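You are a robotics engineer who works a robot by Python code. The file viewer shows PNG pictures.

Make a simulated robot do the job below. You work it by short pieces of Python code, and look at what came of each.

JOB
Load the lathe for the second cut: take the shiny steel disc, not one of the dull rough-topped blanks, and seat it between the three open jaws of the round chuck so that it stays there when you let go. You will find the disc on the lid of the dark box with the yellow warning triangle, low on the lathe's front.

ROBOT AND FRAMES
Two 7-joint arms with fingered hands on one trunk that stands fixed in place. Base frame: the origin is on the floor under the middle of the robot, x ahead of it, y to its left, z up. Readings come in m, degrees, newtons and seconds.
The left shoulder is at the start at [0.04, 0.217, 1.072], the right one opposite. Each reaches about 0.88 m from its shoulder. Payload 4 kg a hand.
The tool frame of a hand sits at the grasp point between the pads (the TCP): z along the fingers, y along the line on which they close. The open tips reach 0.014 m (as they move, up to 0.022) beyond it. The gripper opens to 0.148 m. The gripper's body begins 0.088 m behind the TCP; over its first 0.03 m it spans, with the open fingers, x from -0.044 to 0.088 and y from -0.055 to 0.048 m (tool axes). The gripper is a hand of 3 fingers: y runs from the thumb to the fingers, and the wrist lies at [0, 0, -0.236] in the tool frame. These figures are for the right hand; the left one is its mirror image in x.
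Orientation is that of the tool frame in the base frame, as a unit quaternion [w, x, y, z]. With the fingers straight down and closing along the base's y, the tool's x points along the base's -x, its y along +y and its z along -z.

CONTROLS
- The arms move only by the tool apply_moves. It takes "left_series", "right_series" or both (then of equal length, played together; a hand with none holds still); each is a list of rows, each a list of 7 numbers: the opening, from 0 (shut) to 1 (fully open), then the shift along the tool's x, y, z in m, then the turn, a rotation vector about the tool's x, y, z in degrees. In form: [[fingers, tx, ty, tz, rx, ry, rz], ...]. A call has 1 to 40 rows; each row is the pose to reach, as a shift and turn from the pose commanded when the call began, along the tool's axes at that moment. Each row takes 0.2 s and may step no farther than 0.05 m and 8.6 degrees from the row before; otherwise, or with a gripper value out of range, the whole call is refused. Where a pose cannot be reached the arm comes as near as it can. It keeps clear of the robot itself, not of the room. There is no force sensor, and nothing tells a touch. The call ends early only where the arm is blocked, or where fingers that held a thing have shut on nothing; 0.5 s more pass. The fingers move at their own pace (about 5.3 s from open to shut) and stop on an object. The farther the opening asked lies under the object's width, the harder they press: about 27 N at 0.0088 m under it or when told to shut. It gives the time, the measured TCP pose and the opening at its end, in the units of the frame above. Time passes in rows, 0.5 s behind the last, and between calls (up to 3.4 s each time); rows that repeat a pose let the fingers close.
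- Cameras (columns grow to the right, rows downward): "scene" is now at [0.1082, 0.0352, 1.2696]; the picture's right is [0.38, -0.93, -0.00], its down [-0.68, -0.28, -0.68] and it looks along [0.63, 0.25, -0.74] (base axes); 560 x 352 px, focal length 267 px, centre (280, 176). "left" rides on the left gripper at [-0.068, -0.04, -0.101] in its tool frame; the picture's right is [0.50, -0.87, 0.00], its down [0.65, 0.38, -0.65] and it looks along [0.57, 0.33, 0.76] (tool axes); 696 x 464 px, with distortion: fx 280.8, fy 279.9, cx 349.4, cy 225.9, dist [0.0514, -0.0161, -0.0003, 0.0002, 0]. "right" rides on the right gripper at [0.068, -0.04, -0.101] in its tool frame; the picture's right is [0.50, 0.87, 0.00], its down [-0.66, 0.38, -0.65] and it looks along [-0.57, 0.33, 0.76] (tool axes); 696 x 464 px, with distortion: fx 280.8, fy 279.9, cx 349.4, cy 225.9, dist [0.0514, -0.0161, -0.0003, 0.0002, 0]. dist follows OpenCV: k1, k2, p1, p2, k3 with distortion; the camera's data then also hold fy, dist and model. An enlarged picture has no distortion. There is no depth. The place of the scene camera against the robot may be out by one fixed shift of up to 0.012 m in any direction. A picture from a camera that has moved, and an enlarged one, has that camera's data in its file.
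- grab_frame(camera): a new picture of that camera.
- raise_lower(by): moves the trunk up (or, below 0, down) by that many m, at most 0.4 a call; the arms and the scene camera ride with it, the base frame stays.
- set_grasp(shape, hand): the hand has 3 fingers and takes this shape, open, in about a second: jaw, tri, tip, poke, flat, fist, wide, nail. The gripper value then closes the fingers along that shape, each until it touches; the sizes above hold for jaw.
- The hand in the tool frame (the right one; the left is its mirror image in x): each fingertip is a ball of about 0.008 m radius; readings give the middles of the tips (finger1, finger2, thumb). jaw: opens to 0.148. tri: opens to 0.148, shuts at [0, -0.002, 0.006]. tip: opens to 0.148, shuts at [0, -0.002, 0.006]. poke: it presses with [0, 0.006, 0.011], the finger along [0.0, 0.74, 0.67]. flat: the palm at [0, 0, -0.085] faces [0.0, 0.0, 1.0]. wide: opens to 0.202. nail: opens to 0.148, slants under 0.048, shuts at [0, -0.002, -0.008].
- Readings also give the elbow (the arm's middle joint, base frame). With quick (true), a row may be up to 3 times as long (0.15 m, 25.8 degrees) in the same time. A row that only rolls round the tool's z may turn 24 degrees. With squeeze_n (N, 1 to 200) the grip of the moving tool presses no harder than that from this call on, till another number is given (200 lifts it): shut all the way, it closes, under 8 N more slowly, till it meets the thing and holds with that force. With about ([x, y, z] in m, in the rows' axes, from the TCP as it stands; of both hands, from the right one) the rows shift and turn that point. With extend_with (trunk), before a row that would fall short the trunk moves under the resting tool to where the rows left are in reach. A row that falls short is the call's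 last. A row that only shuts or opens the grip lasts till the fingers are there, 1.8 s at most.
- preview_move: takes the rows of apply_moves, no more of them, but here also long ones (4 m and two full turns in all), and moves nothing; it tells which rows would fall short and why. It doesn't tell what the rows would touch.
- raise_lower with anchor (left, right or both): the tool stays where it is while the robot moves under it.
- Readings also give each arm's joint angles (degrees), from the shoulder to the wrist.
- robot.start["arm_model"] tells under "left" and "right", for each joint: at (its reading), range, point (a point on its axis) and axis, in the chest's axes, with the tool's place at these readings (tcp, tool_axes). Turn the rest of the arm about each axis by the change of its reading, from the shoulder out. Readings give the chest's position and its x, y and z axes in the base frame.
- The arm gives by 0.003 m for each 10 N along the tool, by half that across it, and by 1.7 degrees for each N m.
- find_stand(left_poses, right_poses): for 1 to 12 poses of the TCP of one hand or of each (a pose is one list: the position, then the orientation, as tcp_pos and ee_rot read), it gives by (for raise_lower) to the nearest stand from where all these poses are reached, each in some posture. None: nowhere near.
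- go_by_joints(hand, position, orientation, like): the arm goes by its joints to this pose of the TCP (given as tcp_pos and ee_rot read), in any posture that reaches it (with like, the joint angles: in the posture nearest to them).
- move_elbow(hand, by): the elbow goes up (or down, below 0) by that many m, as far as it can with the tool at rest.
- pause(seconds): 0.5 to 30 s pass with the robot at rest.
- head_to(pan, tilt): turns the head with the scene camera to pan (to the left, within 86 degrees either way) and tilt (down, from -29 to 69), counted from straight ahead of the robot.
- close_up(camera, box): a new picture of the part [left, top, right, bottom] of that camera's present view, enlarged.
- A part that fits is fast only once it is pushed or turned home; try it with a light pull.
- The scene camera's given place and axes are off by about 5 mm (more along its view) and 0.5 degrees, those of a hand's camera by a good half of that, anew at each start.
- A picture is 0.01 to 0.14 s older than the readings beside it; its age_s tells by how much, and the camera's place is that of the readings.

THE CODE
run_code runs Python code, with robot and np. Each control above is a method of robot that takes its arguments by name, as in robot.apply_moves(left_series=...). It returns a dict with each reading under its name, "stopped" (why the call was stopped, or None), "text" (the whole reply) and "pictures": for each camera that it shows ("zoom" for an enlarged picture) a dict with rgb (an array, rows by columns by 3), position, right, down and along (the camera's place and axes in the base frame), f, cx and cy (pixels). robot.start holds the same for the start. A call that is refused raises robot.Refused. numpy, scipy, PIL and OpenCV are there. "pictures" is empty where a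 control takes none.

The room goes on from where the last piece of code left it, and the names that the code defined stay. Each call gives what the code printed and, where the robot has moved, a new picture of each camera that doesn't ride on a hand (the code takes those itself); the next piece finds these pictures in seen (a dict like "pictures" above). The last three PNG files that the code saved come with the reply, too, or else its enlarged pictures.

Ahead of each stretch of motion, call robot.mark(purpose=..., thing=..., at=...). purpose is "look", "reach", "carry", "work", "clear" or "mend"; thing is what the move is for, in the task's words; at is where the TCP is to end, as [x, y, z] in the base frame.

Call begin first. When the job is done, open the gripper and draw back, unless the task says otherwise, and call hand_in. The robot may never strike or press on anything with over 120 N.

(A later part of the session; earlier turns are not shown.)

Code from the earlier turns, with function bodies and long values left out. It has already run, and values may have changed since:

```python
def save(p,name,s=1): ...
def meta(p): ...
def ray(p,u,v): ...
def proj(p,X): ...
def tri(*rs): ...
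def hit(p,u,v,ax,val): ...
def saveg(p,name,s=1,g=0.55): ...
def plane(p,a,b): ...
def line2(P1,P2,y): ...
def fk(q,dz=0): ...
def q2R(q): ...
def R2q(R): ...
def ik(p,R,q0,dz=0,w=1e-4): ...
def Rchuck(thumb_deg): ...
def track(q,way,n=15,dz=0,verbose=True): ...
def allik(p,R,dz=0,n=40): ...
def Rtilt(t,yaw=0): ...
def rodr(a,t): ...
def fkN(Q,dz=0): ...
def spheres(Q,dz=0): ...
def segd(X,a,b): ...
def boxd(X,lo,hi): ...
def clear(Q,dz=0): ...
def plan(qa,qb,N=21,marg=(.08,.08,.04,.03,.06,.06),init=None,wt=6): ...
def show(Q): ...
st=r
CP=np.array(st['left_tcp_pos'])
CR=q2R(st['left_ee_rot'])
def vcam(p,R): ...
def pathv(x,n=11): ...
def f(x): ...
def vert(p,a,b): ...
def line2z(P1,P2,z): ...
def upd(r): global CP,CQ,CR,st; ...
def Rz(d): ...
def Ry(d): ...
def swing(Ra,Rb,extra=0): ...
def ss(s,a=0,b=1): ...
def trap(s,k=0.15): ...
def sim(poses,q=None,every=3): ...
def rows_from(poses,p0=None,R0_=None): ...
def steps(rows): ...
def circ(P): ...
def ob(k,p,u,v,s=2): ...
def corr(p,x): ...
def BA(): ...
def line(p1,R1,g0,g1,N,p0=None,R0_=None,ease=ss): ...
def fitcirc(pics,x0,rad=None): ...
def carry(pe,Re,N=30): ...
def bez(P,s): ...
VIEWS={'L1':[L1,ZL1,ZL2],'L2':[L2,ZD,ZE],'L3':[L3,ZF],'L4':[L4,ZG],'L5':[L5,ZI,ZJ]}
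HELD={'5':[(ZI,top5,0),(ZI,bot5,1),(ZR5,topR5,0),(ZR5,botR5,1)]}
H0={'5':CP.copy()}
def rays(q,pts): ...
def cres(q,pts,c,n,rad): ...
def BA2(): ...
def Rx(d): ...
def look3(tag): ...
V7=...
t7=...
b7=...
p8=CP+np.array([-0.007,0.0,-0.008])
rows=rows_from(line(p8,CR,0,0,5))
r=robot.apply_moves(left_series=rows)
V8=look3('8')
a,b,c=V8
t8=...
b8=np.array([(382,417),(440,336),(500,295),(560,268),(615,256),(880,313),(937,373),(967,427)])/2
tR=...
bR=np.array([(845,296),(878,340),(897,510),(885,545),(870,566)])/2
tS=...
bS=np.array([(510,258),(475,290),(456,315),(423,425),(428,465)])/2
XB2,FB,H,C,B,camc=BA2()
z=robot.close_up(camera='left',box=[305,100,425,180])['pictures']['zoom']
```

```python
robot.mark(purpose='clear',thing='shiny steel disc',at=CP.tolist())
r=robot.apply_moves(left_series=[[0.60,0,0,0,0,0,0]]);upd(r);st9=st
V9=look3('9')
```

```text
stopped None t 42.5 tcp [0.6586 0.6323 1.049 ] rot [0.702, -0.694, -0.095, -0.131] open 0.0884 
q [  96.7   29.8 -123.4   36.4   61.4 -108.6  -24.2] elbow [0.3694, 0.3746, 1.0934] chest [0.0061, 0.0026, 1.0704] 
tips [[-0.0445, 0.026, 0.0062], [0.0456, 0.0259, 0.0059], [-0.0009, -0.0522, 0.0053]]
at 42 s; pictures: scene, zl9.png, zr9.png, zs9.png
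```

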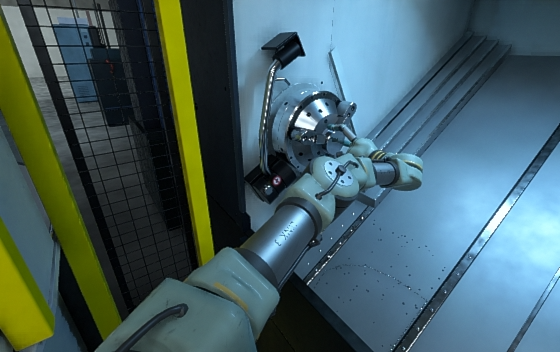

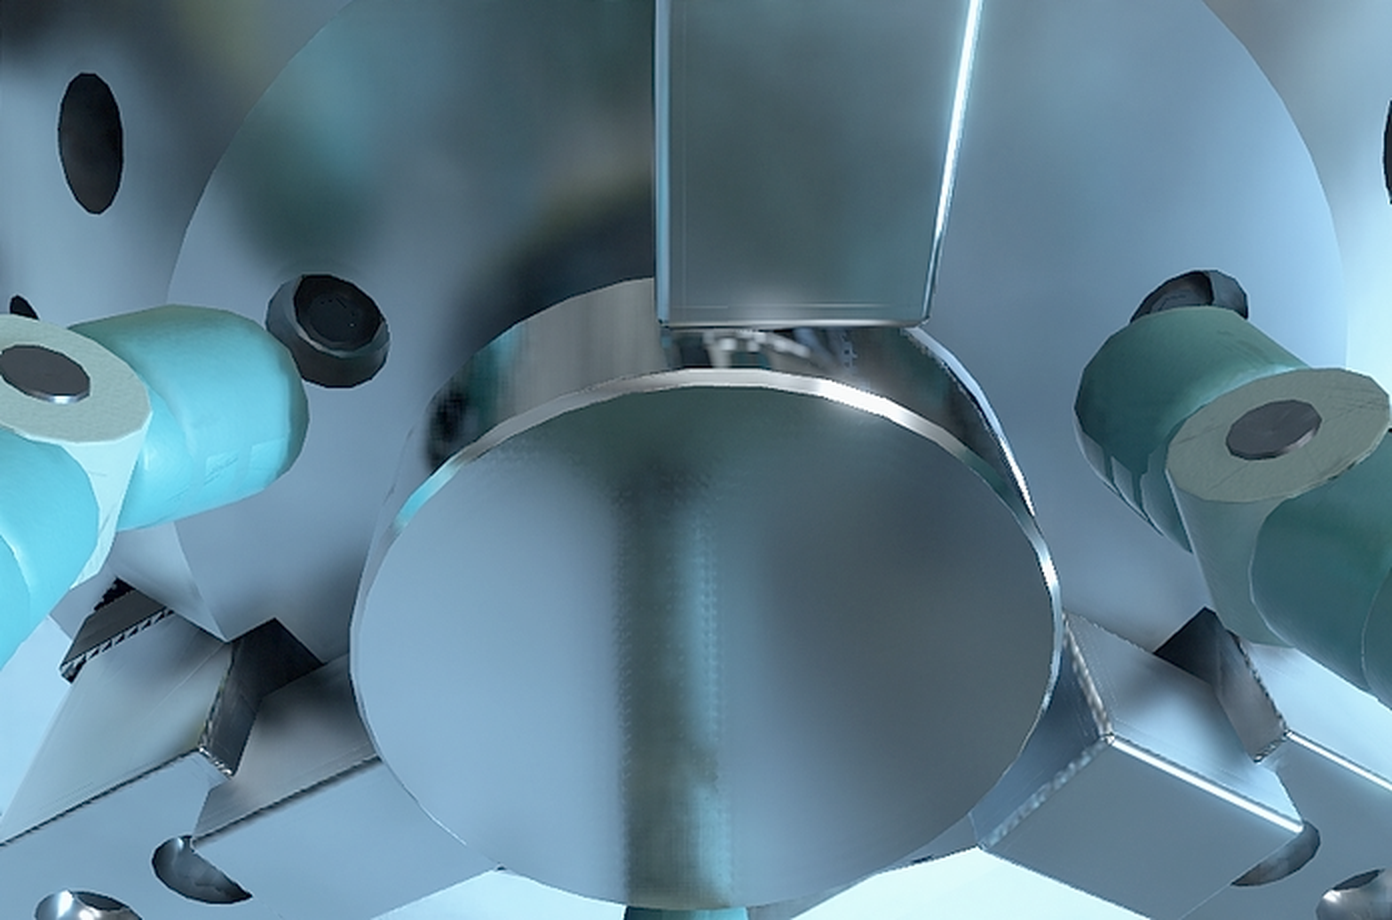

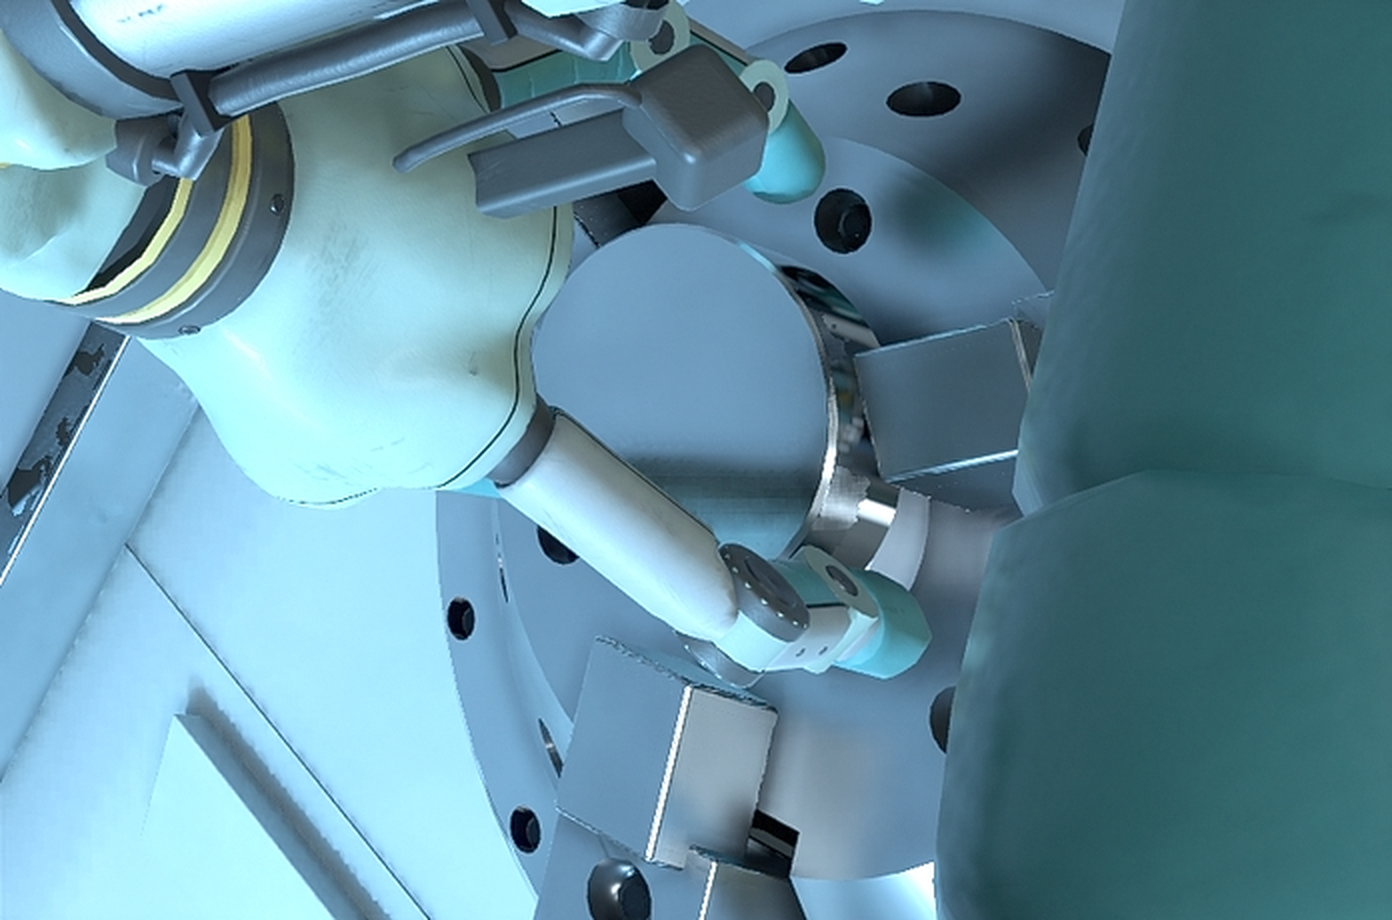

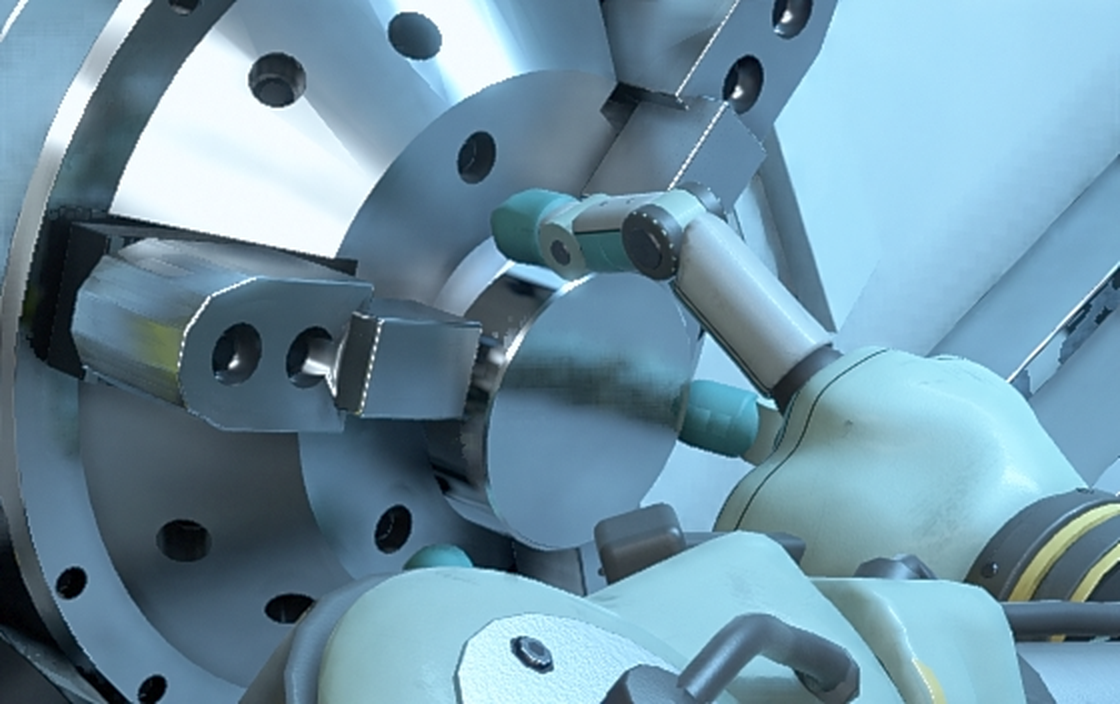

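```python
N=18;poses=[]
pend=np.array([0.55,0.41,1.03])
for i in range(1,N+1):
    s=ss(i/N);p_=bez([CP,CP+[0.012,-0.10,0.002],CP+[0.0,-0.16,0],pend],s)+np.array([0.002,0,0])*min(1,i/2)
    poses.append((min(1,0.6+0.045*i),p_,Rz(-18*ss(s,0.35,1))@Rx(-8*ss(s,0.35,1))@CR))
rows=rows_from(poses);print(steps(rows),[np.round(p[1]-CP,4).tolist() for p in poses[:8]])
pv_=robot.preview_move(left_series=rows)['text'];print(pv_)
Q=sim(poses,every=6)
if pv_.startswith('every'):
    robot.mark(purpose='clear',thing='shiny steel disc',at=poses[-1][1].tolist())
    r=robot.apply_moves(left_series=rows);upd(r)
    b=robot.close_up(camera='right',box=[435,315,555,395])['pictures']['zoom'];saveg(b,'zr10.png',2,0.8)
    L10=robot.grab_frame(camera='left')['pictures']['left'];saveg(L10,'l10.png',1.5,0.8)
    c=robot.close_up(camera='scene',box=[285,108,381,168])['pictures']['zoom'];saveg(c,'zs10.png',2,0.8)
```

```text
(np.float64(0.02009017582873582), np.float64(3.567280104250914)) [[0.0013, -0.0027, 0.0001], [0.0031, -0.0101, 0.0002], [0.0042, -0.0216, 0.0004], [0.0053, -0.036, 0.0005], [0.0057, -0.0526, 0.0006], [0.0052, -0.0704, 0.0005], [0.0032, -0.0889, 0.0002], [-0.0008, -0.1073, -0.0005]]
every row is in reach
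left fingertips at the last pose, as now bent (base frame): [[0.522, 0.423, 0.991], [0.604, 0.396, 1.02], [0.542, 0.426, 1.079]]
0 [  97.   26. -120.   42.   68. -122.  -17.] [0.66 0.56 1.05] z [0.05 1.   0.02] cam [ 0.68  0.73 -0.12] el [0.38 0.35 1.1 ] [ 0.22  0.22  0.18  0.26 -0.01  0.17]
1 [ 107.   33. -122.   84.  100. -157.   22.] [0.62 0.46 1.04] z [ 0.25  0.97 -0.07] cam [ 0.81  0.56 -0.18] el [0.35 0.39 1.15] [0.23 0.22 0.19 0.24 0.09 0.18]
2 [ 121.   29. -140.  109.  119. -155.   43.] [0.55 0.41 1.03] z [ 0.35  0.93 -0.12] cam [ 0.87  0.46 -0.22] el [0.33 0.37 1.22] [0.19 0.2  0.19 0.21 0.14 0.2 ]
stopped None t 47.1 tcp [0.5537 0.4089 1.0323] rot [-0.626, 0.747, -0.015, 0.223] open 0.1481 
q [ 122.8   26.9 -142.4  109.2  117.9 -151.3   41.4] elbow [0.3323, 0.3635, 1.2307] chest [0.0056, 0.0021, 1.0706] 
tips [[-0.071, 0.0411, 0.006], [0.0707, 0.0415, 0.0058], [-0.0003, -0.0821, 0.0057]]
at 47 s; pictures: scene, zr10.png, l10.png, zs10.png
```

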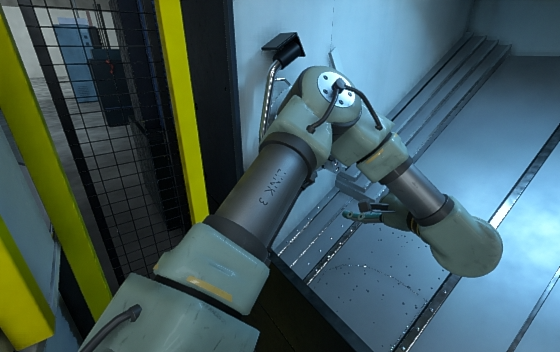

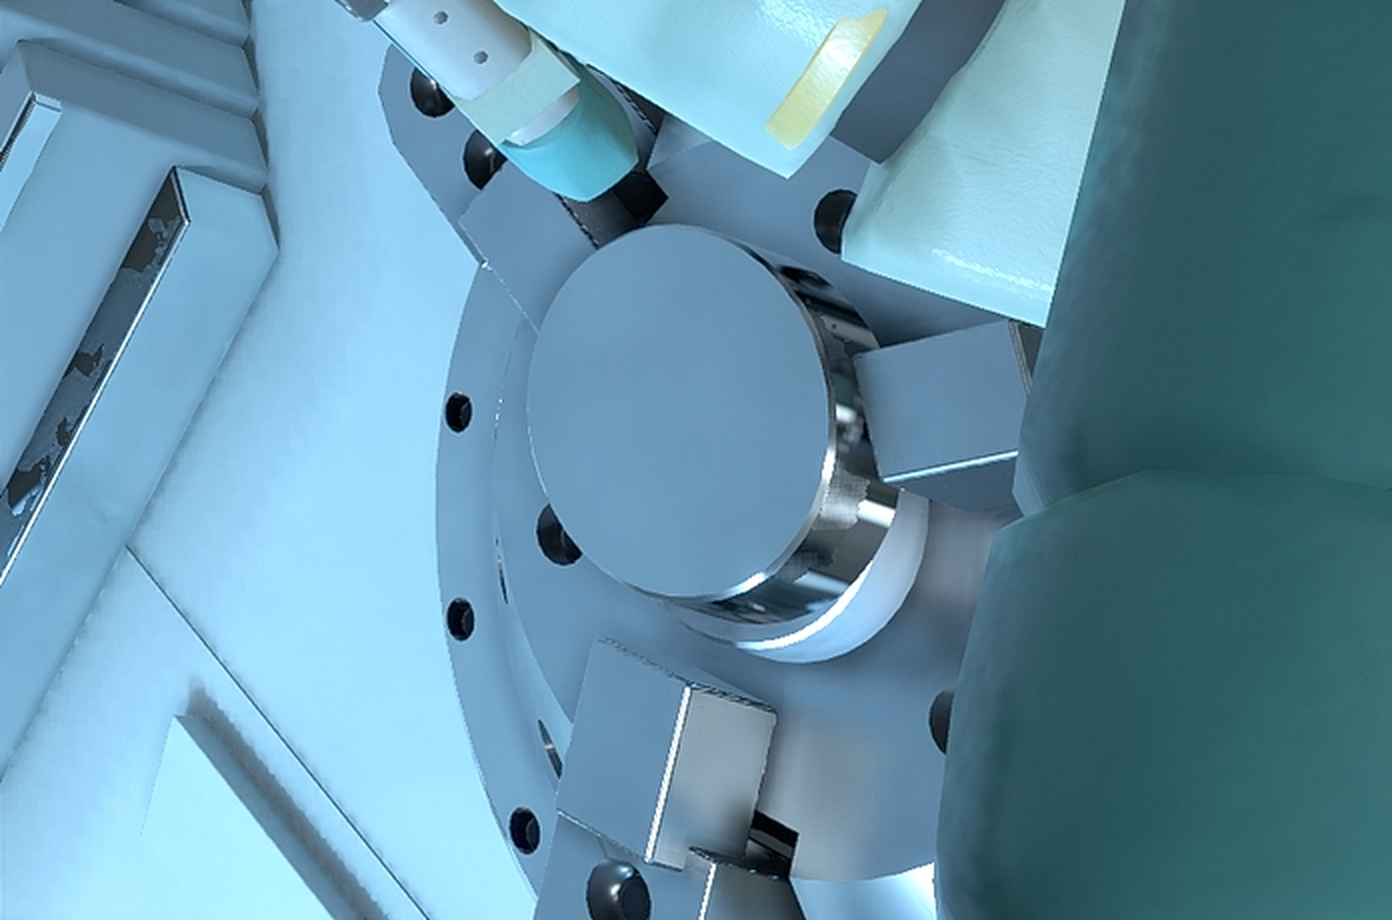

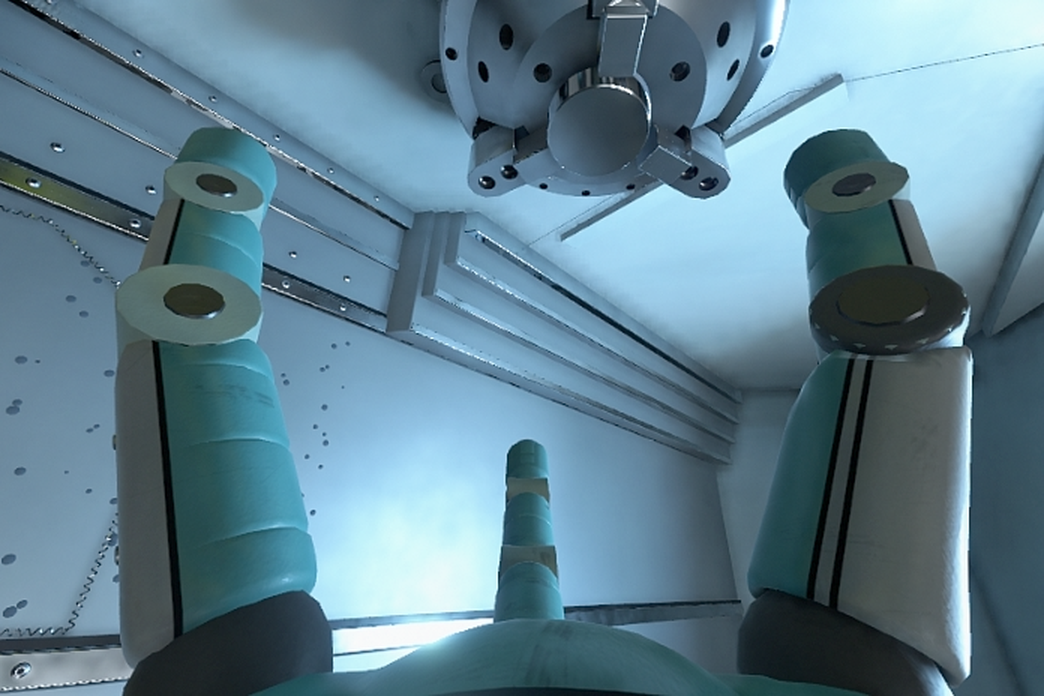

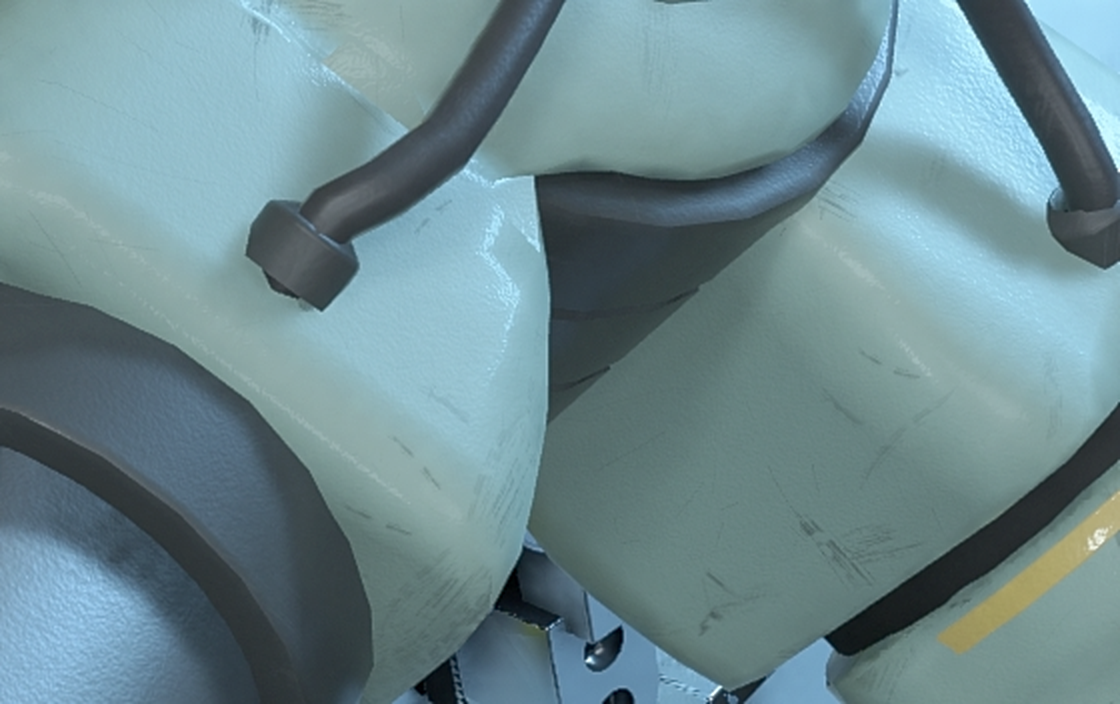

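Request:
hand_in()

```text
Handed in.
```

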